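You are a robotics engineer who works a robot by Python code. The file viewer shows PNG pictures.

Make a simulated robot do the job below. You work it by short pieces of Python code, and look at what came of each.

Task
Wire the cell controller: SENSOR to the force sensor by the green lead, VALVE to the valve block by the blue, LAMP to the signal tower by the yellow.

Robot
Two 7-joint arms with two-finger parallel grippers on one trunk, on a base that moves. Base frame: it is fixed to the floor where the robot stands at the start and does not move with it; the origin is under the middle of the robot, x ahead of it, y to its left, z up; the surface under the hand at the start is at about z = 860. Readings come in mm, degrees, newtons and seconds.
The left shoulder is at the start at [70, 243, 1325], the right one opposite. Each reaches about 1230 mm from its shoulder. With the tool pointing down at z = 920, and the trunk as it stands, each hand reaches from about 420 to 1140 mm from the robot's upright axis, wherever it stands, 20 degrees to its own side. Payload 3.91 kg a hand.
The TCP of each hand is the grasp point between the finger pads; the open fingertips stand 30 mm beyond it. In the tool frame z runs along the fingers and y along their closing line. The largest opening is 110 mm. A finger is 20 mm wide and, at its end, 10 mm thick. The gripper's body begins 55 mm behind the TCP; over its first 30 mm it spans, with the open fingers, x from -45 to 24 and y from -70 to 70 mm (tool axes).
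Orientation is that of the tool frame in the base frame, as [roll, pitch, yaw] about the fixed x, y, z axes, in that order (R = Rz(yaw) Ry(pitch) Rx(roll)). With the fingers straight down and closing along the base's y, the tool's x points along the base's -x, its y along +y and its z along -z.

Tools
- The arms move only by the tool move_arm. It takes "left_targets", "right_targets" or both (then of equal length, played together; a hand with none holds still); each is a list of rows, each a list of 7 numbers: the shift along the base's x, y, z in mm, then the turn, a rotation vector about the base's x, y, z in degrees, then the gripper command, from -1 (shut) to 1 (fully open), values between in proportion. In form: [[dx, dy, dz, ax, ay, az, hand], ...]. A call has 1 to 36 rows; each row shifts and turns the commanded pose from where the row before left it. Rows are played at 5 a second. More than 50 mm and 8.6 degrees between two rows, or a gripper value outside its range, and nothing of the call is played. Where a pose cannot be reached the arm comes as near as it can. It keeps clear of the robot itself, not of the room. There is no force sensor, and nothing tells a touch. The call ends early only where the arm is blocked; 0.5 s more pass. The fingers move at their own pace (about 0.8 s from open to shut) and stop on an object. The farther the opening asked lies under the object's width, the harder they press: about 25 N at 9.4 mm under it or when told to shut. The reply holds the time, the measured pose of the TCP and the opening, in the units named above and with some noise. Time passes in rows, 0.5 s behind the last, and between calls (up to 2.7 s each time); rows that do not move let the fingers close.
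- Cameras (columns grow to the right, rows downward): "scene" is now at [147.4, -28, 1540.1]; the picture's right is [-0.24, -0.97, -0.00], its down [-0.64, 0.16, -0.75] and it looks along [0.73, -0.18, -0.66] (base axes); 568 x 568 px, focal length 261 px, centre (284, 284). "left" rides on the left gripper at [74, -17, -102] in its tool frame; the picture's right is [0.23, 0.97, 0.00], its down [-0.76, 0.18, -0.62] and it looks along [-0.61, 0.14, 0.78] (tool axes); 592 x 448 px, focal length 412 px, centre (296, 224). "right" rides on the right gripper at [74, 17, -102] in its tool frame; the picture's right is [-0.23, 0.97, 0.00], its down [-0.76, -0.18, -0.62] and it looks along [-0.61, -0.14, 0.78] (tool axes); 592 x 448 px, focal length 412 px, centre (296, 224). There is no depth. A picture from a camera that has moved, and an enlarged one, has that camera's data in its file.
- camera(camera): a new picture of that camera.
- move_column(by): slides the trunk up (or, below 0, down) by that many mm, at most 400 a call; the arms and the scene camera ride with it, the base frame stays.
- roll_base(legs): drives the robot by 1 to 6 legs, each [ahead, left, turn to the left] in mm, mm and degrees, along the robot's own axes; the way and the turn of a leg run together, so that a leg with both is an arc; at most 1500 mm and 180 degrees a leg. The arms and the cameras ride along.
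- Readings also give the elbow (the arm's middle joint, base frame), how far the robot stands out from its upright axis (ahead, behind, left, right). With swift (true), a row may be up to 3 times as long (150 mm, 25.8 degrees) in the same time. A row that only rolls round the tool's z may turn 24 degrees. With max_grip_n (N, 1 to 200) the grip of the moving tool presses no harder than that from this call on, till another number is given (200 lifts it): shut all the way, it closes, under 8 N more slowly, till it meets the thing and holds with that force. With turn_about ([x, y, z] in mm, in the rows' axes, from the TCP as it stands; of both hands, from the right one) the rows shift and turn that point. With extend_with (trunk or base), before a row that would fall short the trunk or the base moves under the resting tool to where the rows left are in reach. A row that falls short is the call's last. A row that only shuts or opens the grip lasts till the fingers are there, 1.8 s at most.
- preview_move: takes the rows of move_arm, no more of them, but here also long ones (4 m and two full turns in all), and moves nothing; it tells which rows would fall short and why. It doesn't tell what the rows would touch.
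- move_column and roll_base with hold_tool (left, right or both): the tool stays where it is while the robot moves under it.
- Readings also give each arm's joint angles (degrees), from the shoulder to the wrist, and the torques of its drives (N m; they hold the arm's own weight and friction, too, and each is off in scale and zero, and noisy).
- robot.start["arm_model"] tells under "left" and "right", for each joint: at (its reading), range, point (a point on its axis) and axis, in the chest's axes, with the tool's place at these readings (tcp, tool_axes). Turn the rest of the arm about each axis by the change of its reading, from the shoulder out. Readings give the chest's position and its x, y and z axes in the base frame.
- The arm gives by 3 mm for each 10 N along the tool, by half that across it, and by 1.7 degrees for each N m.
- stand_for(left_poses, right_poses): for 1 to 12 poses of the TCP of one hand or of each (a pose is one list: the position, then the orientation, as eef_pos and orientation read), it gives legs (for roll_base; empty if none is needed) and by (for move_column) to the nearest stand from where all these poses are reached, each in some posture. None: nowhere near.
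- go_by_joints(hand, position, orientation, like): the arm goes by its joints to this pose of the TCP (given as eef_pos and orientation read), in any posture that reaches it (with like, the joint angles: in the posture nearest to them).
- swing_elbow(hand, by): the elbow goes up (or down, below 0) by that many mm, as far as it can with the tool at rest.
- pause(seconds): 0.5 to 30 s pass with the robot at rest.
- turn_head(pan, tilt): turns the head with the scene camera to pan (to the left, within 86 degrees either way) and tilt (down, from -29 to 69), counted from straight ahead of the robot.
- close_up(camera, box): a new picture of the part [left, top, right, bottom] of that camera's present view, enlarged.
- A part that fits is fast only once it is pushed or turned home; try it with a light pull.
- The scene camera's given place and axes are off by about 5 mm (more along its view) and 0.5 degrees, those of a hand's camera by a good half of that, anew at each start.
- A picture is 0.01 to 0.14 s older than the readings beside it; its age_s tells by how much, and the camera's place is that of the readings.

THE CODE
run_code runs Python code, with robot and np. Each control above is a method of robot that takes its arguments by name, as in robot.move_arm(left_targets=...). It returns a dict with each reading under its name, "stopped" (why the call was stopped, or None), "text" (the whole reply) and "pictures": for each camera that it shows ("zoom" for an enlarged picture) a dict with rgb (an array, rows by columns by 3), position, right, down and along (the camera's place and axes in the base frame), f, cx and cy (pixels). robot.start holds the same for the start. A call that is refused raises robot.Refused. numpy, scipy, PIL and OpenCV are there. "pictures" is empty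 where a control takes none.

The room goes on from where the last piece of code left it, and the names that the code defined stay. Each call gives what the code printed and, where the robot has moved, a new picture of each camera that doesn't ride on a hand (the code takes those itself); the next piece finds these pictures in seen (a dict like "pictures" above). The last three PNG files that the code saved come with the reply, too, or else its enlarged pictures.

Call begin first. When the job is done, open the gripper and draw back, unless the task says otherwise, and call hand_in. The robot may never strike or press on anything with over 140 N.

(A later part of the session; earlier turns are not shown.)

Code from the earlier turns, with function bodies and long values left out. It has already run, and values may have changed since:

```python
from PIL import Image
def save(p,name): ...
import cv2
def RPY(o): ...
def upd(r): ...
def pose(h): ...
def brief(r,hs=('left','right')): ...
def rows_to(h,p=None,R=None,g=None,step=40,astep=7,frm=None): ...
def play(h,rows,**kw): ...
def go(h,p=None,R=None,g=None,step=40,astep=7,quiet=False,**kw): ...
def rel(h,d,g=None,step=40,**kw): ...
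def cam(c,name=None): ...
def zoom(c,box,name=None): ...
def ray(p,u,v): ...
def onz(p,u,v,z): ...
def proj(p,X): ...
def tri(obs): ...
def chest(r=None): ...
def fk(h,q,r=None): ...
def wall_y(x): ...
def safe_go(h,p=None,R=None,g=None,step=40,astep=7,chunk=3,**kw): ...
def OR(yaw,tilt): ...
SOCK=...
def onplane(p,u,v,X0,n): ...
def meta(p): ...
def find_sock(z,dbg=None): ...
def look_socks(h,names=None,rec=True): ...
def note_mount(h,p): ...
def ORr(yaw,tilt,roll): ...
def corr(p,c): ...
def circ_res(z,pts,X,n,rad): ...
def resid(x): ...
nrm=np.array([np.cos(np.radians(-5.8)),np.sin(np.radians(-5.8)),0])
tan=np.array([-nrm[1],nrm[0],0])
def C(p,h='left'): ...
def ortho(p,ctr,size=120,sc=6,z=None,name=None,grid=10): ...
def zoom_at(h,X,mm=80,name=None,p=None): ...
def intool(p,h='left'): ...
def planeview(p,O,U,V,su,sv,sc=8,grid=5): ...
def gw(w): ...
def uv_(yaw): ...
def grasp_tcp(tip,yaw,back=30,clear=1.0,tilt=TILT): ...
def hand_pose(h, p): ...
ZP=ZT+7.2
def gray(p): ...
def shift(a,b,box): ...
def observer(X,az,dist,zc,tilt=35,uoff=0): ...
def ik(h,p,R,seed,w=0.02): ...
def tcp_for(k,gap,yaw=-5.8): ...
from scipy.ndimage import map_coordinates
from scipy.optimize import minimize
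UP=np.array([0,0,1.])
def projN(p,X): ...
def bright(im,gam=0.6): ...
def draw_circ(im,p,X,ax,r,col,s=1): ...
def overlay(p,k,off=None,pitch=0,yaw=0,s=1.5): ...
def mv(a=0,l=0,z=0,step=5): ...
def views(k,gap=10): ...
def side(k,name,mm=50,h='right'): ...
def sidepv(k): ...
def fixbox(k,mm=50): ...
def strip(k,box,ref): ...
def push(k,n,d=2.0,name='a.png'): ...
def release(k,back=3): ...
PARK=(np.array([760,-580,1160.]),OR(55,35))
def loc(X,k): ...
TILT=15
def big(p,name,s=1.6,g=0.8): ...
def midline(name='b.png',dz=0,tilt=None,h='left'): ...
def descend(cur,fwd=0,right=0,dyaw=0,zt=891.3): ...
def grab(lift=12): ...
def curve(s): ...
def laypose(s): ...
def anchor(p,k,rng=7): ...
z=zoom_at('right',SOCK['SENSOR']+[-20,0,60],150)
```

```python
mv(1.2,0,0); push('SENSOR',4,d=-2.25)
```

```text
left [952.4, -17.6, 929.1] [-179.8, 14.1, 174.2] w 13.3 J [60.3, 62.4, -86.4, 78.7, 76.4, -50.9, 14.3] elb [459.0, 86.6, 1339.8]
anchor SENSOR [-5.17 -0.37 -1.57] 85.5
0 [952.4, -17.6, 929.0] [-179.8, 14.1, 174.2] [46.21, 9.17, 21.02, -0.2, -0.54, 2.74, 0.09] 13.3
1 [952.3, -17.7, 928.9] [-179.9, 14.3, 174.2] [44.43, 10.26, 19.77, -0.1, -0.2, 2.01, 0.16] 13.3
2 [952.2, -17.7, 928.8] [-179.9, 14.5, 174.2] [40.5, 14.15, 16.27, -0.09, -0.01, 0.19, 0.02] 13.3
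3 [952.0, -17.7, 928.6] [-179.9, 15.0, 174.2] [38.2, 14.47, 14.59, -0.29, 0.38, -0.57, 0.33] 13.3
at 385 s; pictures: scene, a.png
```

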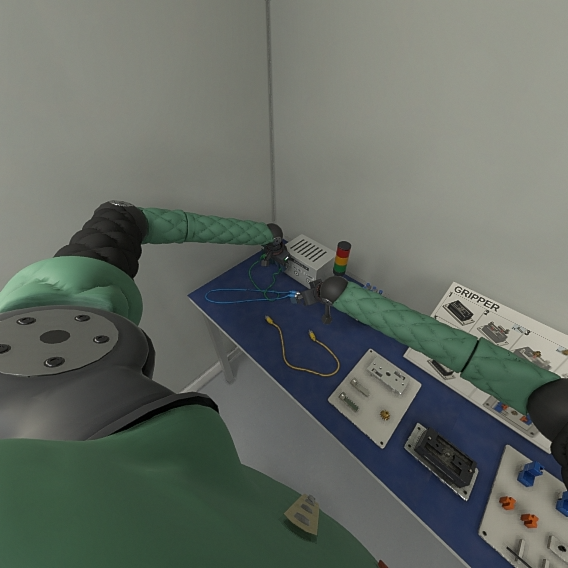

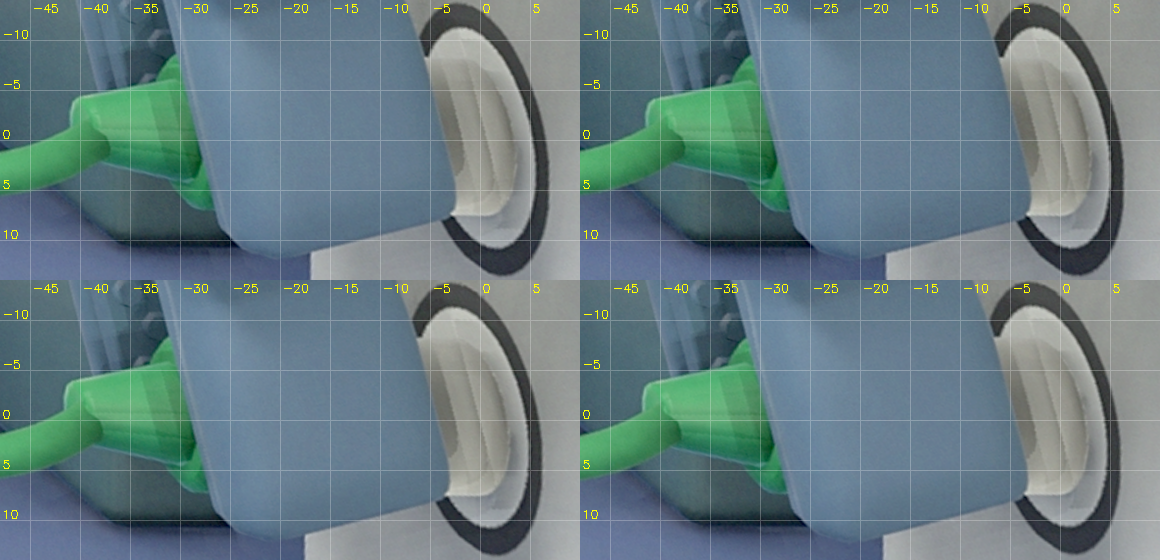

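```python
release('SENSOR')
r=safe_go('right',[780,-330,1090],None,chunk=10)
r=safe_go('right',*PARK,chunk=10)
r=safe_go('left',[830,-60,1030],OR(-5.8,5),chunk=10,g=gw(90))
r=safe_go('left',[825,-130,1000],OR(-5.8,-12),chunk=10); upd(robot.pause(seconds=0.5))
cam('left','b.png')
z=zoom_at('left',[885,-125,ZP],110)
ortho(z,[885,-125],size=120,sc=7,name='c.png');
```

```text
left [952.2, -17.6, 928.8] [-179.8, 14.6, 174.2] w 13.3 J [61.3, 62.7, -88.0, 79.3, 76.5, -49.9, 14.9] elb [456.3, 88.8, 1345.6]
left [952.1, -17.7, 928.7] [-179.9, 14.8, 174.2] w 13.3 J [61.2, 62.9, -88.0, 79.6, 76.1, -49.7, 15.3] elb [458.6, 89.7, 1345.0]
left [932.5, -16.9, 997.1] [179.8, 15.1, 174.3] w 38.2 J [63.4, 67.9, -85.8, 87.3, 75.3, -54.4, 17.4] elb [425.5, 112.5, 1373.6]
[933.3, -16.2, 996.0] [179.9, 15.0, 174.3] [37.72, 13.31, 17.75, 0.35, 0.06, 0.15, 0.04] 38.2
right [779.9, -328.0, 1088.3] [179.8, 42.0, -117.4] w 110.3 J [65.8, 13.2, -91.5, 105.2, 40.7, -53.6, 37.9] elb [698.8, -946.1, 1254.2]
right [761.2, -580.5, 1160.6] [-179.9, 35.1, -124.6] w 110.3 J [71.2, 38.9, -89.3, 126.6, 50.6, -60.7, 37.7] elb [632.2, -1172.5, 1336.6]
left [829.6, -60.8, 1029.5] [179.9, 4.7, 174.0] w 89.6 J [64.2, 74.1, -86.7, 101.6, 75.8, -65.8, 24.3] elb [376.9, 135.7, 1403.0]
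left [826.4, -129.7, 1001.4] [-179.8, -12.1, 174.0] w 89.6 J [66.4, 65.2, -90.1, 97.5, 82.4, -80.4, 27.3] elb [450.0, 101.8, 1373.8]
at 396 s; pictures: scene, a.png, b.png, c.png
```

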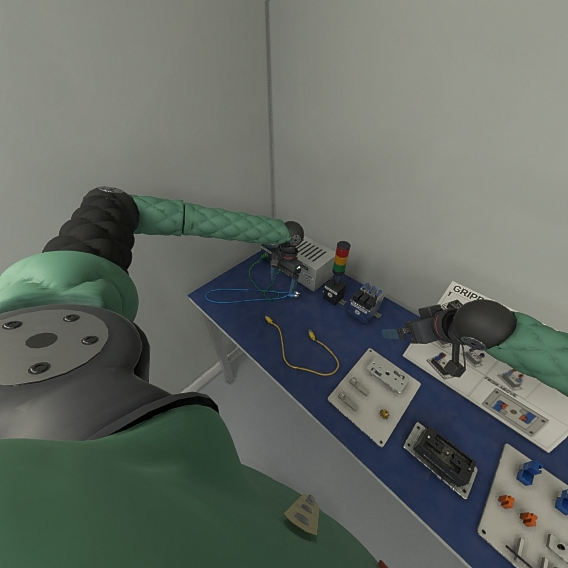

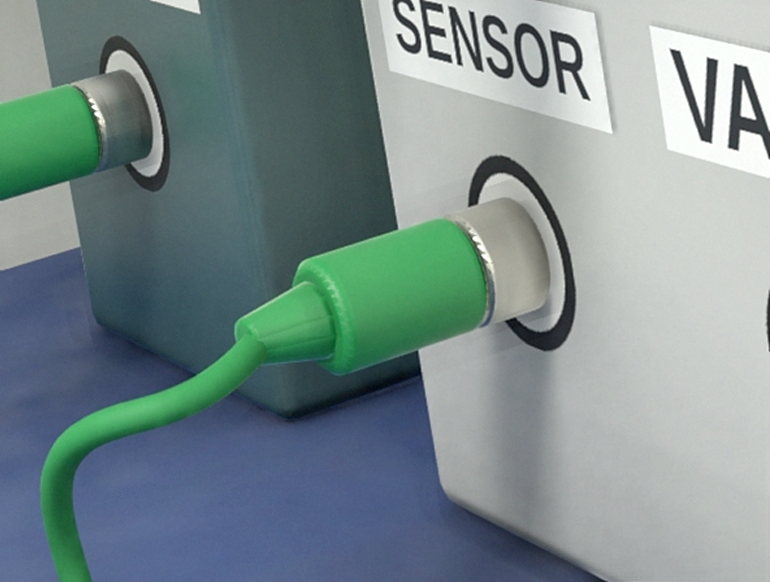

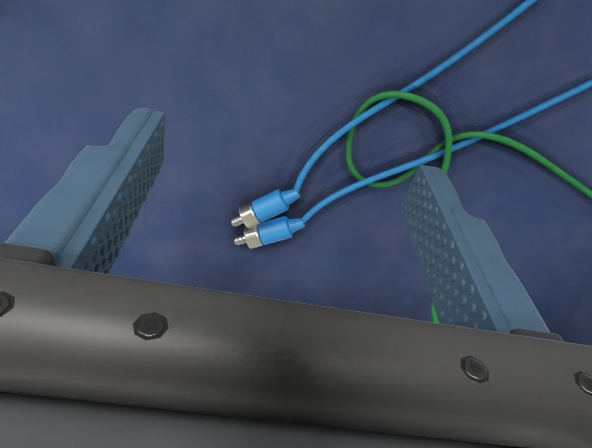

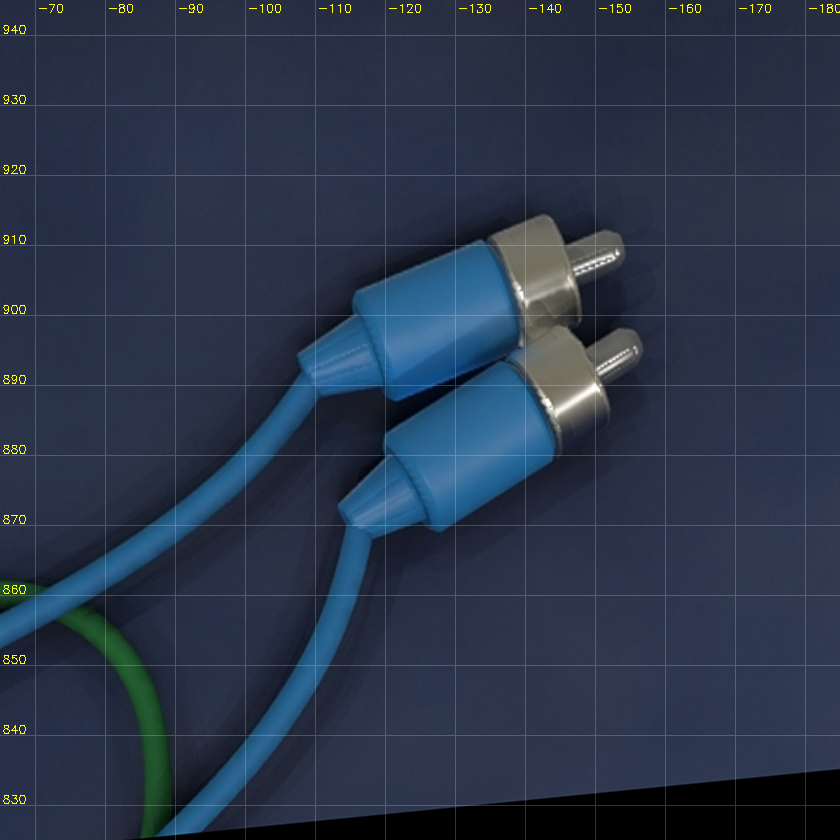

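```python
gp=np.array([853,-111.5,891.0])
r=safe_go('left',gp+[0,0,80],OR(-22,0),g=gw(16),chunk=10)
r=safe_go('left',gp+[0,0,30],OR(-22,0),step=20); upd(robot.pause(seconds=0.5))
p=cam('left','a.png'); cur=hand_pose('left',p)[0]; print(cur,gp)
midline(dz=cur[2]-gp[2]+5,tilt=0)
big(zoom_at('scene',[860,-110,ZP],150),'c.png',1.2)
```

```text
left [852.7, -111.2, 971.9] [-179.9, 0.1, 158.1] w 15.8 J [63.5, 66.3, -89.4, 96.4, 75.8, -67.4, 11.1] elb [437.9, 105.5, 1366.1]
left [853.4, -111.9, 919.8] [-179.8, 0.1, 158.2] w 15.8 J [60.9, 63.9, -90.9, 92.5, 74.6, -63.4, 10.6] elb [446.7, 95.7, 1344.7]
[ 853.34 -111.04  919.8 ] [ 853.  -111.5  891. ]
at 399 s; pictures: scene, a.png, b.png, c.png
```

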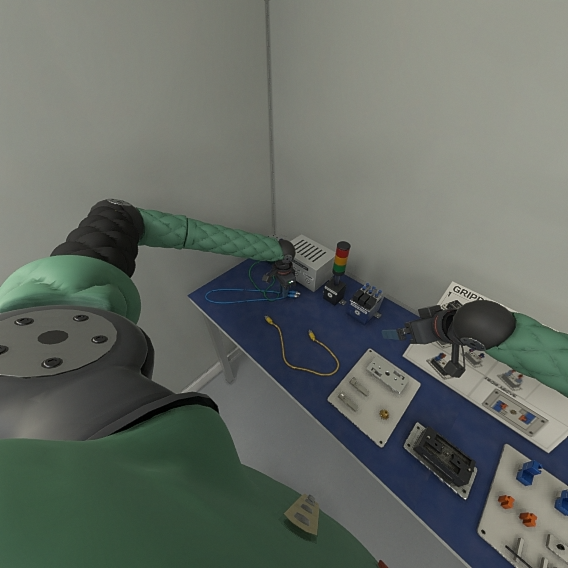

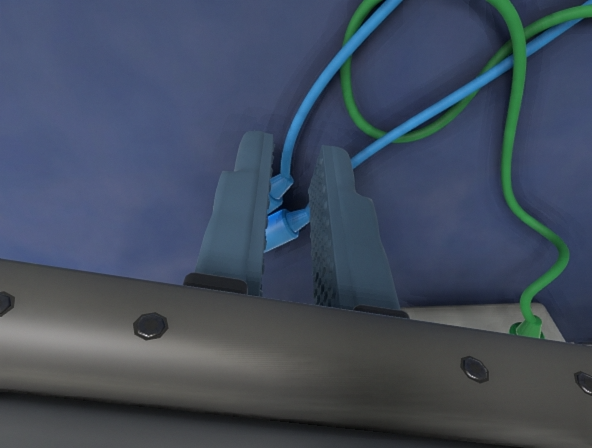

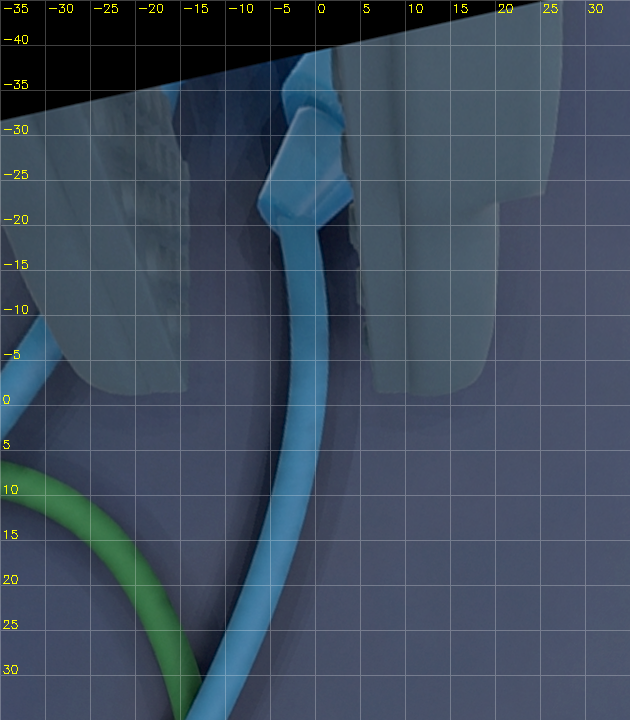

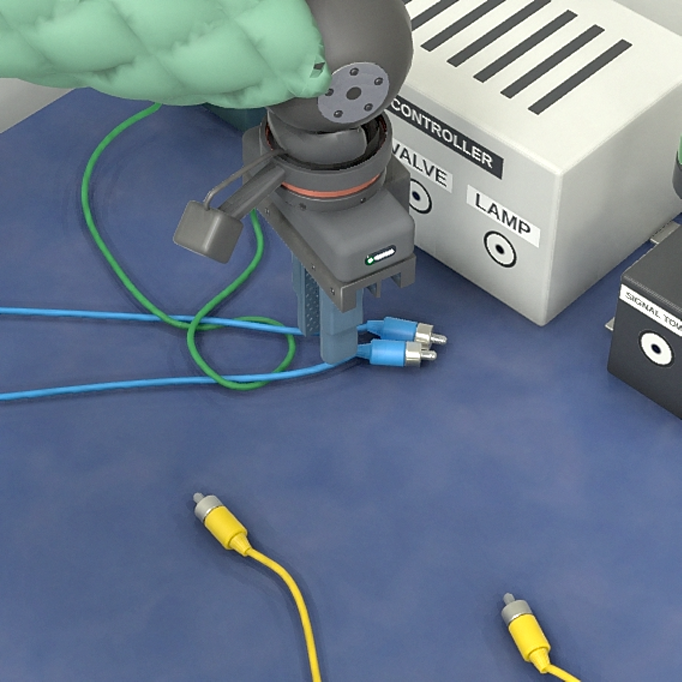

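```python
descend(cur,fwd=0,right=-0.5,zt=891.8)
r=play('left',[[0,0,0,0,0,0,gw(w)] for w in (10,6,1.5,1.5)]); brief(r,('left',))
zoom('left',[215,90,385,218],'a.png')
rel('left',[-6,-4,8],step=4)
r=go('left',[830,-140,900],OR(-35,0),step=8,astep=3)
r=go('left',[820,-200,899],OR(-50,0),step=8,astep=3)
cam('left','b.png')
big(zoom_at('scene',[850,-130,ZP],300),'c.png',1.4)
```

```text
left [852.0, -110.2, 897.0] [-179.9, 0.1, 158.2] w 15.8 J [59.4, 62.7, -91.0, 90.6, 74.1, -61.8, 10.2] elb [454.5, 85.2, 1335.5]
left [853.1, -112.2, 892.5] [-179.8, 0.1, 158.2] w 15.8 J [59.1, 62.4, -91.0, 90.2, 74.0, -61.6, 10.1] elb [455.2, 89.5, 1332.2]
at [ 853.14 -110.92  893.07]
left [852.6, -112.0, 892.8] [179.9, 0.3, 158.2] w 3.0 J [59.1, 62.5, -91.0, 90.4, 73.6, -61.4, 10.5] elb [451.5, 85.6, 1332.8]
left [847.7, -115.4, 901.7] [179.8, 0.3, 158.2] w 3.0 J [59.3, 63.3, -90.8, 92.1, 73.2, -62.0, 11.5] elb [447.9, 91.1, 1336.2]
left [828.6, -139.3, 900.0] [-179.9, -0.2, 144.9] w 3.0 J [60.3, 63.3, -93.1, 95.4, 72.2, -62.1, 1.8] elb [449.4, 92.5, 1335.3]
left [821.0, -200.9, 898.2] [-179.6, -0.1, 129.8] w 3.0 J [60.3, 60.6, -93.7, 98.9, 69.3, -63.5, -6.4] elb [468.6, 78.4, 1326.7]
at 408 s; pictures: scene, a.png, b.png, c.png
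```

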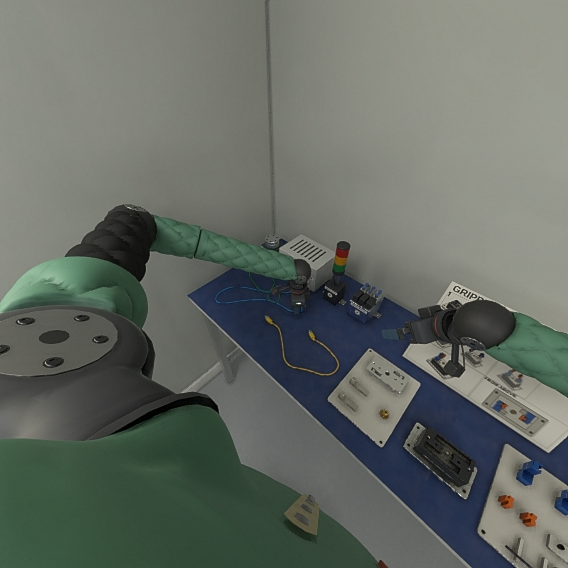

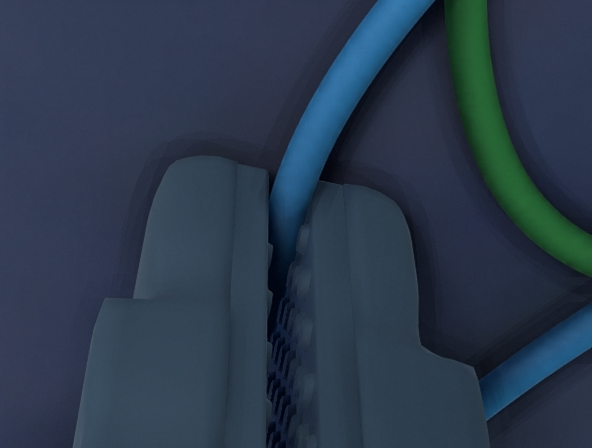

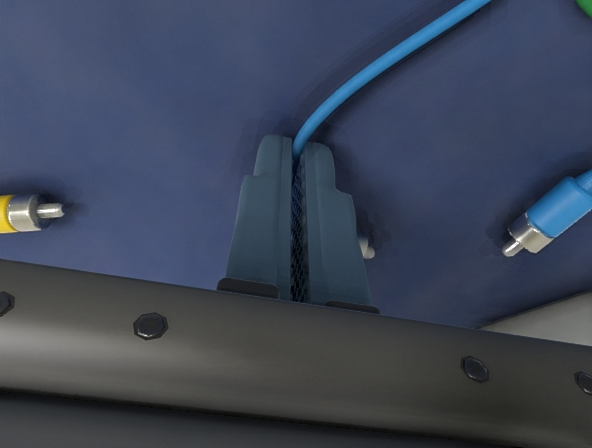

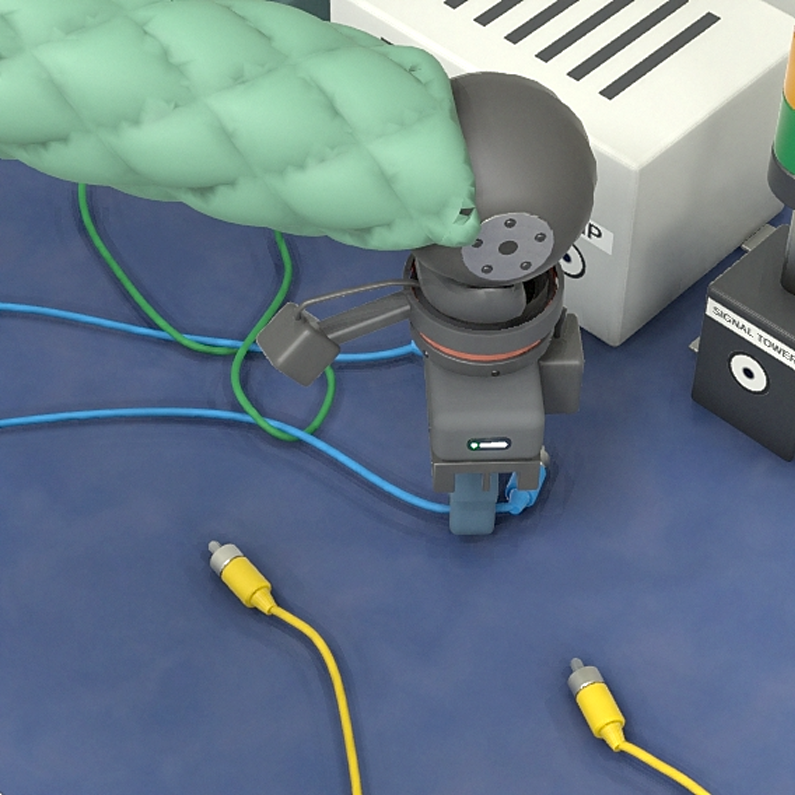

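```python
rel('left',[0,0,-4],step=2)
play('left',[[0,0,0,0,0,0,gw(14)]]*2); robot.pause(seconds=1.5)
rel('left',[0,0,70],step=15)
r=safe_go('left',[825,-170,1020],OR(-5.8,-12),g=1,chunk=10); upd(robot.pause(seconds=1))
cam('left','b.png')
z=zoom_at('left',[865,-165,ZP],170)
ortho(z,[865,-165],size=170,sc=5,name='c.png');
```

```text
left [821.1, -199.9, 894.4] [-179.6, -0.1, 129.9] w 3.0 J [60.1, 60.3, -93.8, 98.4, 69.2, -63.3, -6.5] elb [467.3, 78.1, 1323.6]
left [821.1, -201.5, 964.8] [179.9, -0.1, 130.0] w 13.6 J [64.1, 63.6, -92.4, 104.1, 71.0, -68.2, -5.6] elb [455.7, 93.5, 1358.7]
left [824.9, -168.3, 1019.4] [180.0, -11.8, 174.5] w 110.2 J [67.4, 63.9, -89.8, 100.5, 82.3, -82.0, 31.8] elb [459.5, 92.6, 1373.6]
at 415 s; pictures: scene, b.png, c.png
```

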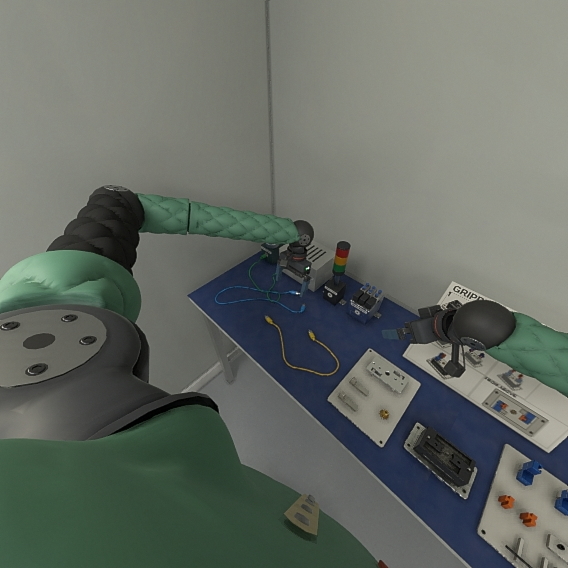

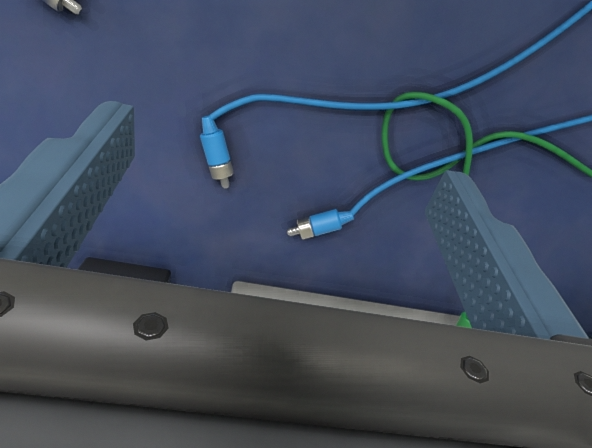

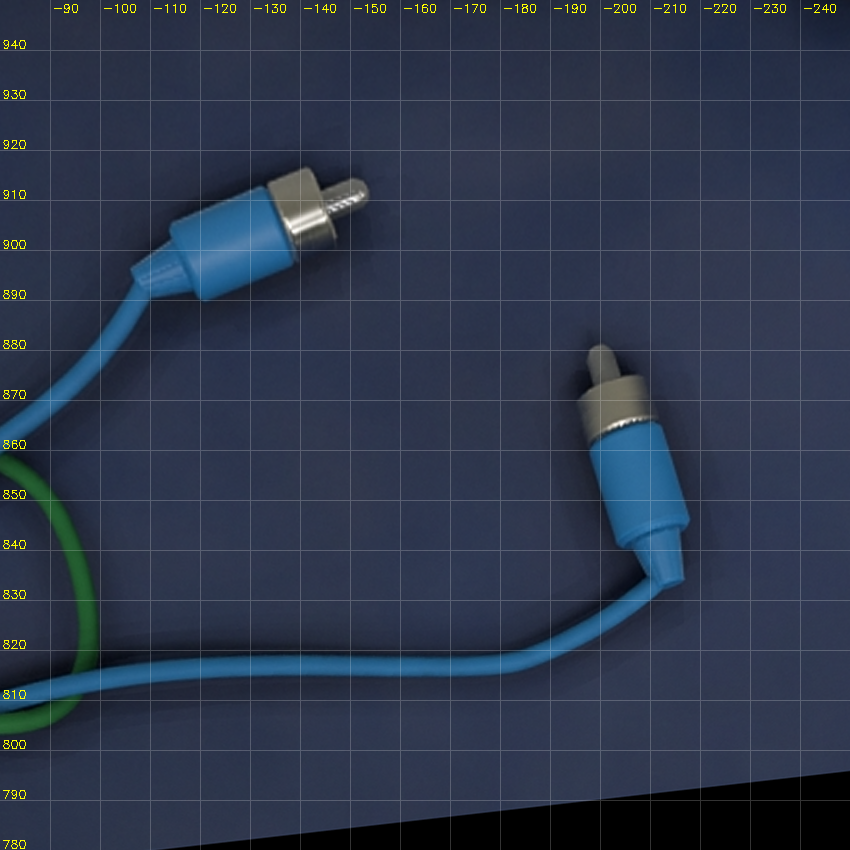

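```python
def hover(tip,yaw,w=32,back=29,via=True,hh=22):
    T=grasp_tcp(tip,yaw,back=back,tilt=TILT,clear=0); print('T',T)
    r=safe_go('left',T+[0,0,110]-(20*nrm if T[0]>850 else 0),OR(yaw,TILT),g=gw(w),chunk=10)
    r=safe_go('left',T+[0,0,hh],OR(yaw,TILT),step=15,chunk=10); upd(robot.pause(seconds=0.5))
    p=cam('left','c.png'); cur=hand_pose('left',p)[0]; print(cur)
    midline(dz=cur[2]-T[2]); return cur
cur=hover([912.3,-153.5],-67.5)
big(zoom_at('scene',[900,-130,ZP+60],250),'a.png',1.2)
```

```text
T [ 898.7  -120.68  892.37]
left [878.3, -117.7, 1002.0] [179.9, 14.8, 112.3] w 31.7 J [62.6, 68.2, -85.5, 94.7, 88.2, -58.5, -44.0] elb [422.1, 111.4, 1371.1]
left [900.0, -122.4, 914.5] [-179.7, 15.4, 112.5] w 31.7 J [58.7, 62.2, -87.5, 85.6, 89.1, -52.7, -48.1] elb [455.2, 83.3, 1330.8]
[ 899.95 -121.6   915.12]
at 420 s; pictures: scene, c.png, b.png, a.png
```

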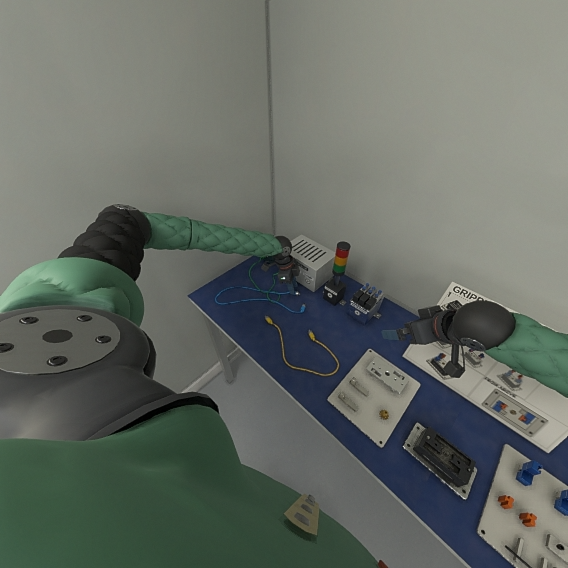

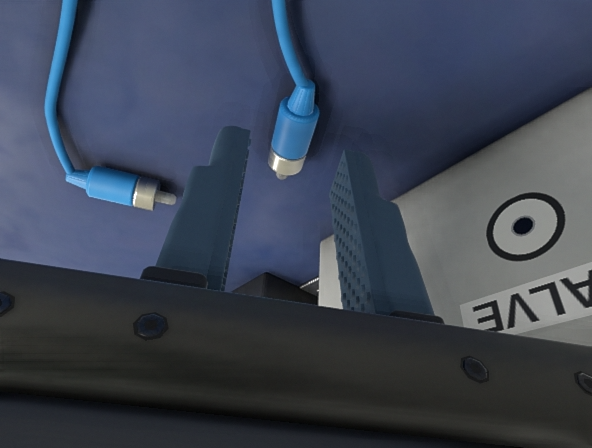

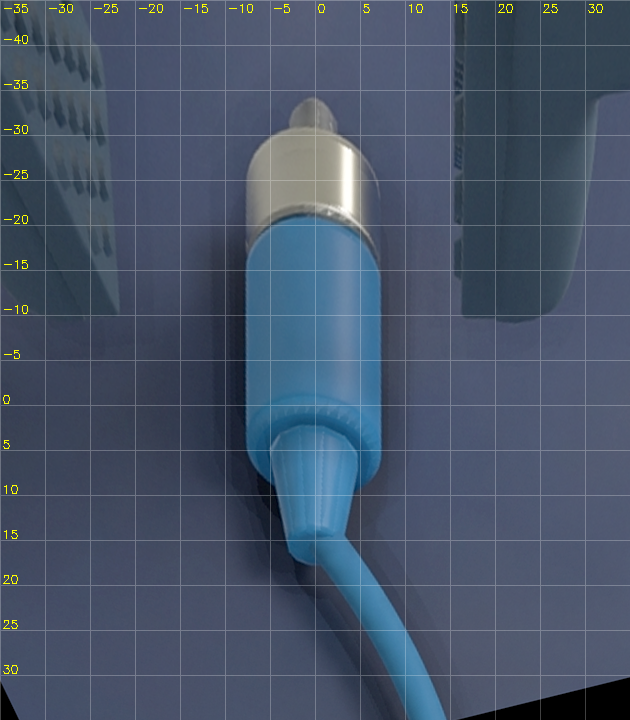

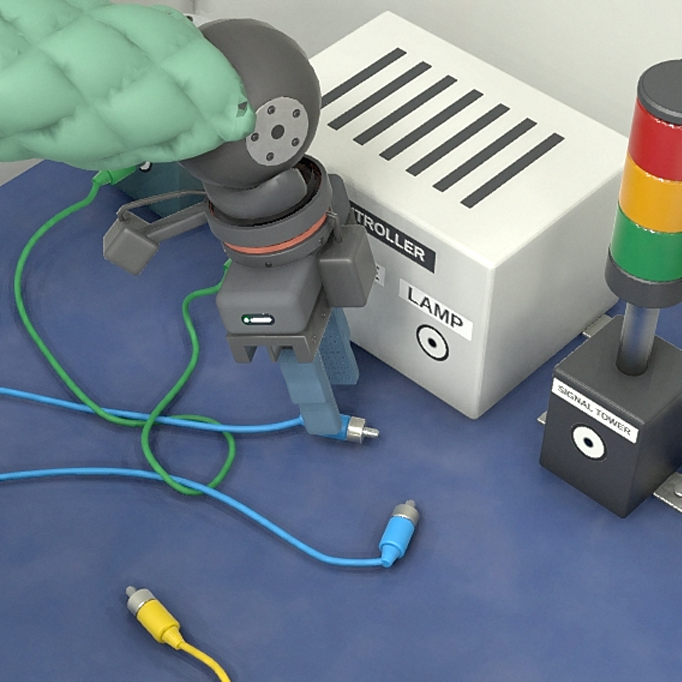

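```python
descend(cur,fwd=-1.2,right=-0.3)
ok=grab()
```

```text
left [898.1, -119.6, 895.0] [-179.8, 15.4, 112.5] w 31.7 J [57.3, 61.3, -87.4, 83.8, 89.1, -51.5, -49.2] elb [458.5, 82.3, 1321.4]
left [899.3, -120.2, 891.9] [-179.8, 15.4, 112.5] w 31.8 J [57.1, 61.2, -87.3, 83.6, 89.0, -51.3, -49.3] elb [459.7, 81.1, 1322.0]
at [ 899.33 -119.27  891.73]
left [899.1, -120.0, 890.3] [-179.4, 15.1, 112.5] w 13.9 J [57.2, 60.9, -87.3, 83.3, 89.1, -51.9, -49.2] elb [459.9, 80.8, 1321.8]
left [899.4, -119.7, 903.8] [-179.5, 15.0, 112.5] w 13.9 J [57.7, 61.6, -87.0, 84.5, 88.9, -52.7, -48.6] elb [456.6, 83.1, 1329.2]
w 13.9
at 427 s; pictures: scene, a.png
```

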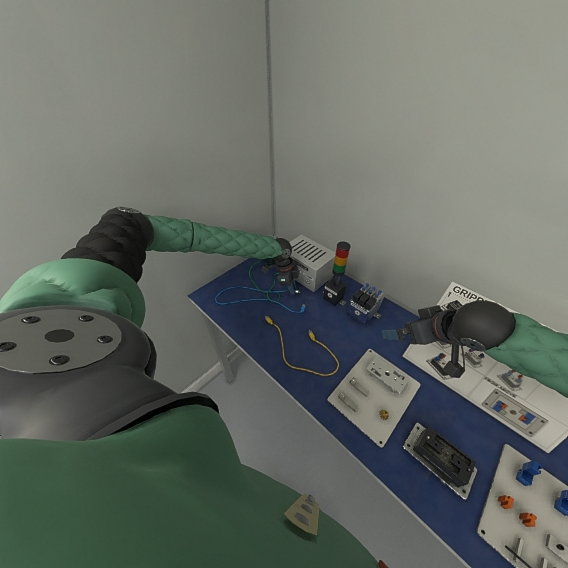

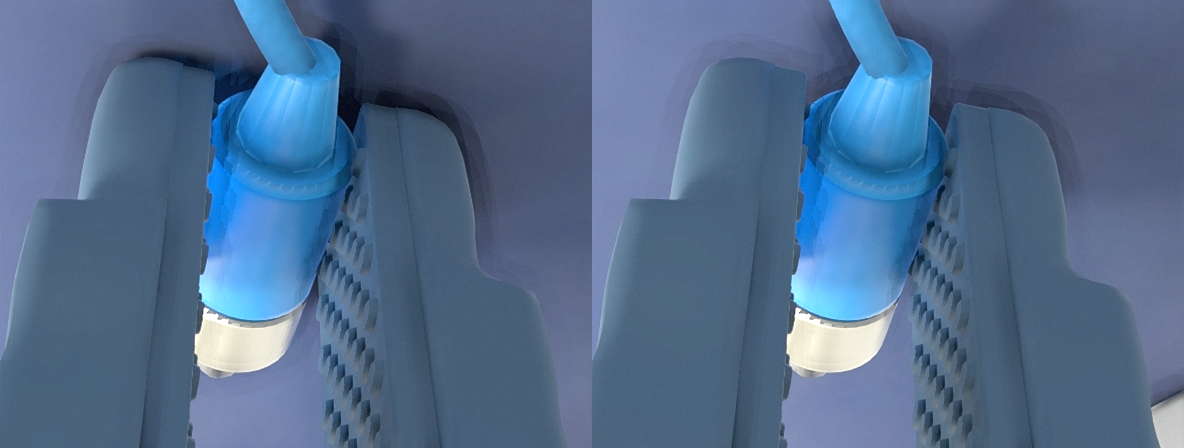

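```python
r=safe_go('left',[885,-105,932],OR(-50,TILT),step=12,astep=5,chunk=10)
r=safe_go('left',tcp_for('VALVE',45),OR(-5.8,TILT),step=12,astep=5,chunk=10)
def to_obs(k,az=-124,d=400,zc=1030,t=42):
    T,R,yaw,uv=observer(SOCK[k],az,d,zc,t); print(T,yaw,'tips',T+R.apply([0,65,30]),T+R.apply([0,-65,30]))
    r=safe_go('right',T+[-30,-50,80],R,chunk=30); r=safe_go('right',T,R,chunk=30)
to_obs('VALVE')
r=safe_go('left',tcp_for('VALVE',20),OR(-5.8,TILT),step=12); upd(robot.pause(seconds=0.5))
cur=hand_pose('left',cam('left'))[0]
rel('left',tcp_for('VALVE',7)-cur,step=5)
a,b=views('VALVE',7)
```

```text
left [883.7, -104.9, 932.6] [179.6, 15.4, 130.2] w 13.9 J [59.1, 66.0, -88.0, 90.6, 82.9, -49.5, -25.9] elb [427.5, 101.5, 1350.3]
left [894.0, -79.4, 926.9] [-179.8, 14.3, 174.0] w 13.9 J [58.2, 66.0, -87.3, 91.4, 68.2, -50.5, 26.4] elb [428.1, 103.9, 1346.9]
[ 819.   -316.32 1003.3 ] 63.0 tips [ 770.2  -268.92  981.  ] [ 886.03 -327.94  981.  ]
right [791.0, -362.9, 1083.9] [179.9, 41.9, -117.0] w 110.3 J [65.5, 16.8, -91.3, 106.6, 41.8, -52.2, 35.6] elb [693.0, -982.2, 1256.8]
right [818.1, -317.9, 1002.3] [180.0, 42.3, -116.8] w 110.3 J [61.4, 11.1, -93.2, 94.9, 39.3, -46.0, 32.6] elb [683.1, -928.2, 1220.7]
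left [916.5, -80.6, 928.4] [-180.0, 15.5, 174.4] w 13.9 J [58.5, 64.2, -86.6, 89.2, 67.9, -50.7, 26.4] elb [441.1, 96.4, 1340.2]
left [930.8, -83.2, 927.5] [-180.0, 15.5, 174.4] w 13.9 J [58.8, 62.9, -86.2, 87.4, 68.4, -51.1, 25.6] elb [451.9, 87.0, 1337.1]
anchor VALVE [-4.16 -0.94 -1.53] 110.1
anchor VALVE [ 1.02  0.35 -0.13] 64.7
at 437 s; pictures: scene, a.png, b.png, c.png
```

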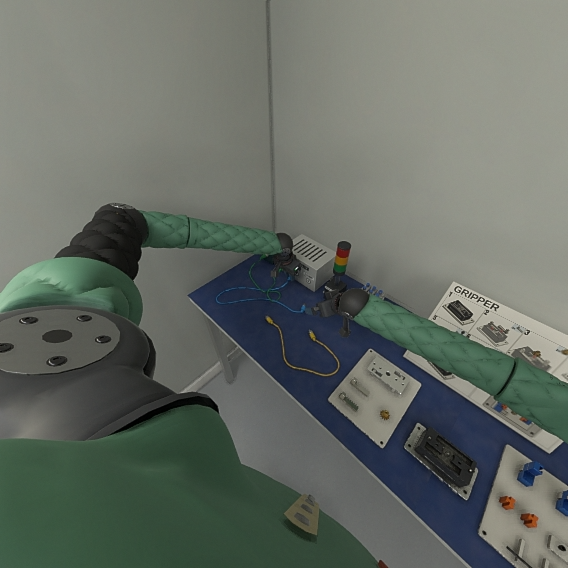

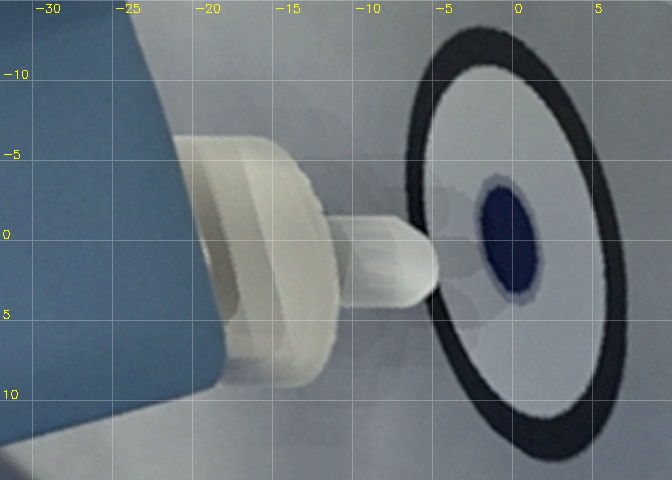

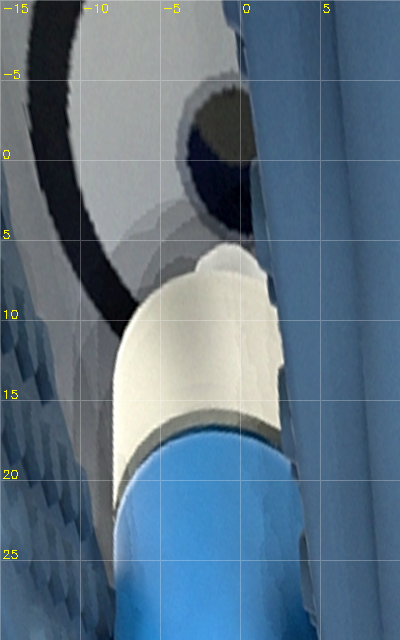

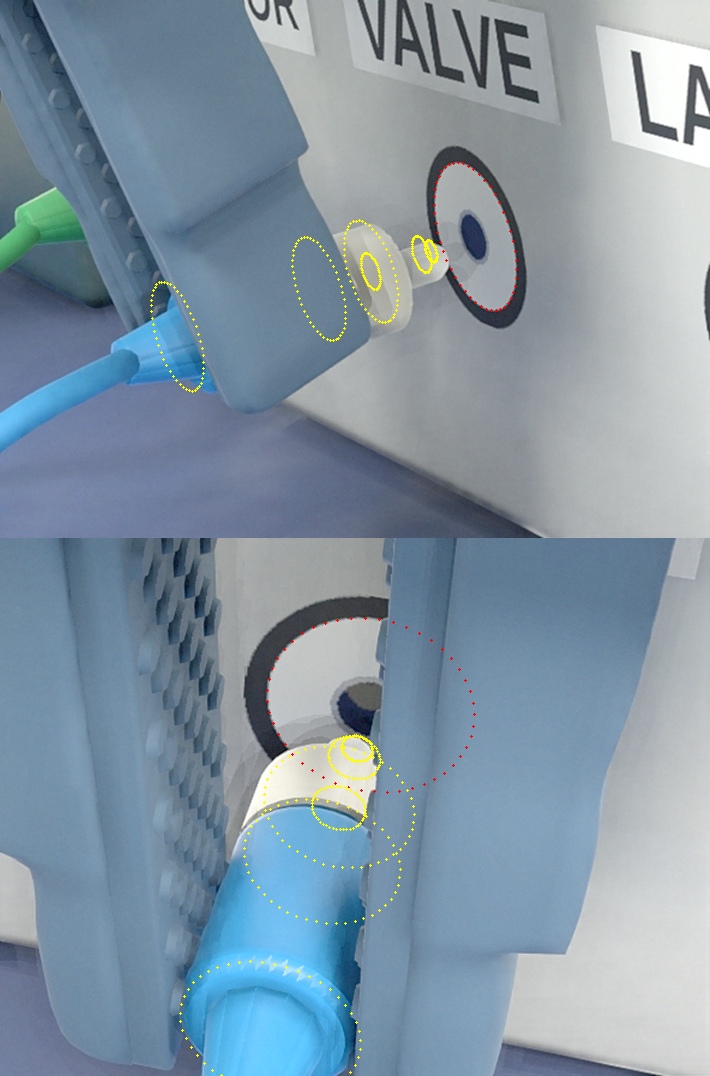

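```python
mv(3,-0.6,1.5,step=2); a,b=views('VALVE',2.5)
```

```text
left [933.6, -85.4, 928.9] [-180.0, 15.5, 174.4] w 13.9 J [58.9, 62.7, -86.1, 87.2, 68.5, -51.3, 25.5] elb [452.4, 87.4, 1334.6]
anchor VALVE [-4.21 -0.9  -1.52] 107.0
anchor VALVE [-0.15 -0.05  0.09] 65.5
at 438 s; pictures: scene, a.png, b.png, c.png
```

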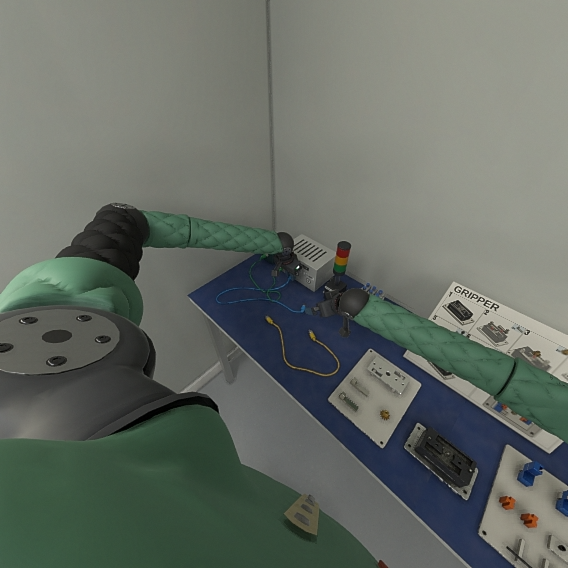

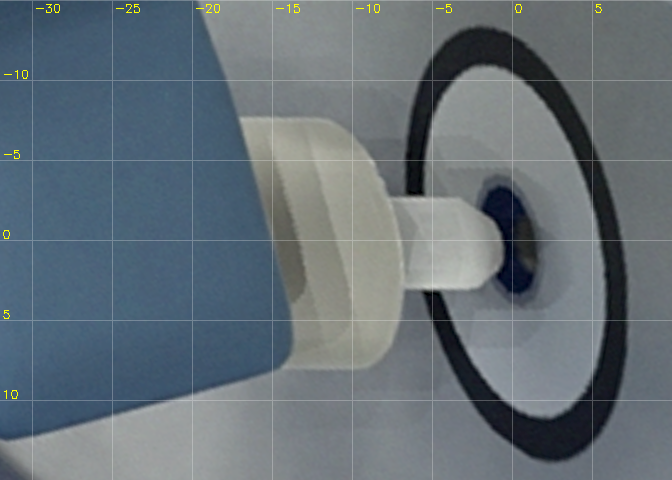

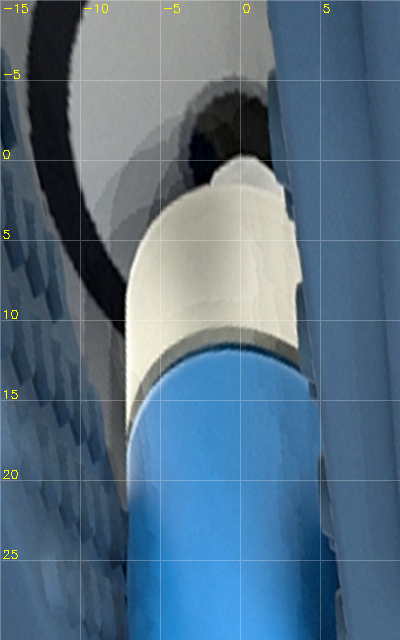

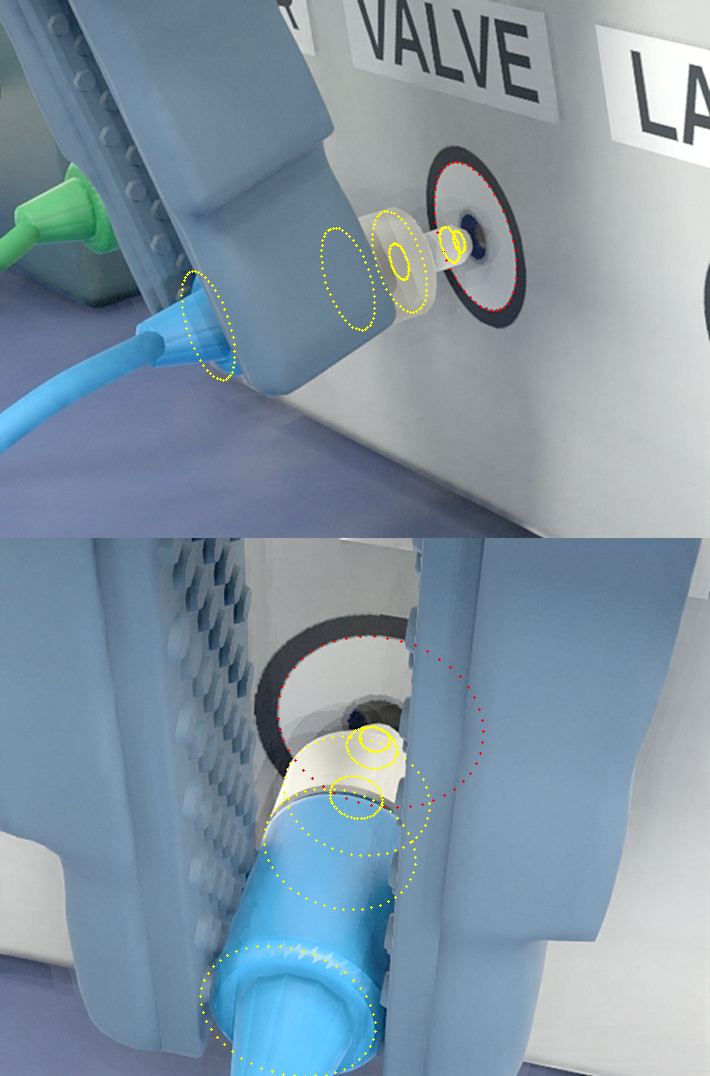

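```python
push('VALVE',8,d=2.0)
```

```text
anchor VALVE [-4.22 -0.9  -1.52] 106.2
0 [935.0, -84.6, 928.7] [-180.0, 15.5, 174.4] [40.94, 12.76, 17.1, 0.54, -0.59, 0.13, 0.5] 13.9
1 [936.0, -84.7, 929.7] [-180.0, 15.4, 174.4] [41.73, 12.76, 17.39, 0.31, -0.14, 0.53, 0.34] 13.9
2 [937.8, -84.6, 928.6] [179.9, 15.3, 174.5] [42.97, 11.79, 17.97, 0.9, -0.24, 1.12, -0.11] 13.9
3 [938.6, -84.8, 929.1] [180.0, 15.2, 174.4] [44.28, 10.18, 18.7, -0.18, -0.59, 1.45, 0.26] 13.9
4 [940.4, -85.0, 929.3] [180.0, 15.0, 174.4] [47.24, 10.29, 19.65, -0.82, -1.49, 1.78, 0.29] 13.9
5 [940.8, -85.1, 929.4] [180.0, 14.9, 174.4] [48.23, 9.19, 21.47, -1.08, -1.19, 2.37, 0.17] 13.9
6 [943.7, -86.0, 930.1] [180.0, 15.1, 174.4] [45.73, 11.2, 19.88, -1.8, -1.37, 1.56, 0.33] 13.9
7 [943.9, -86.0, 930.1] [-179.8, 14.8, 174.3] [49.01, 10.55, 22.15, -2.74, -1.78, 2.21, 0.41] 13.9
at 444 s; pictures: scene, a.png
```

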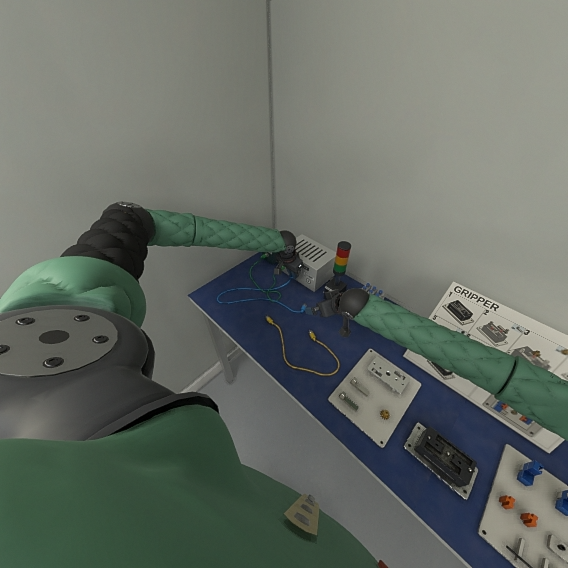

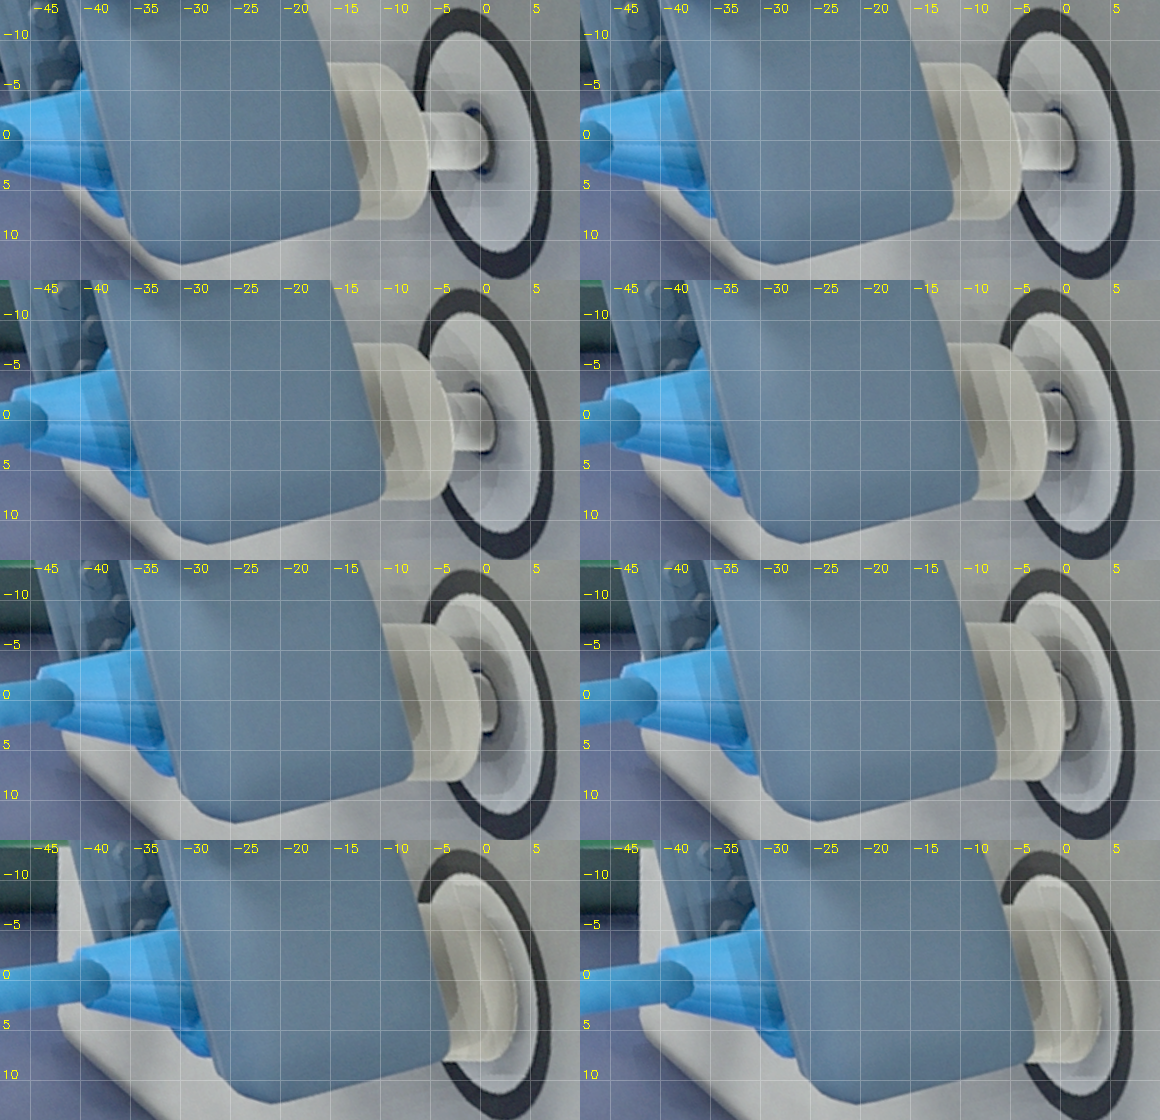

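```python
mv(1.5,0,0); push('VALVE',4,d=-2.25)
```

```text
left [944.0, -86.0, 930.2] [-180.0, 14.7, 174.4] w 13.9 J [60.4, 61.3, -87.3, 84.9, 70.3, -51.7, 24.0] elb [466.9, 80.5, 1335.0]
anchor VALVE [-4.19 -0.9  -1.52] 87.1
0 [944.0, -86.0, 930.2] [-180.0, 14.7, 174.4] [49.61, 10.03, 20.86, -2.35, -1.76, 2.7, 0.32] 13.9
1 [943.9, -86.0, 930.1] [-180.0, 14.9, 174.2] [45.8, 10.91, 20.44, -1.3, -0.82, 1.59, 0.22] 13.9
2 [943.8, -86.0, 929.9] [179.9, 15.3, 174.5] [42.11, 10.62, 19.07, 1.14, -0.44, 0.97, 0.15] 13.9
3 [943.6, -86.1, 929.8] [179.9, 15.5, 174.4] [39.13, 12.84, 16.41, 1.16, 0.72, -0.36, 0.22] 13.9
at 446 s; pictures: scene, a.png
```

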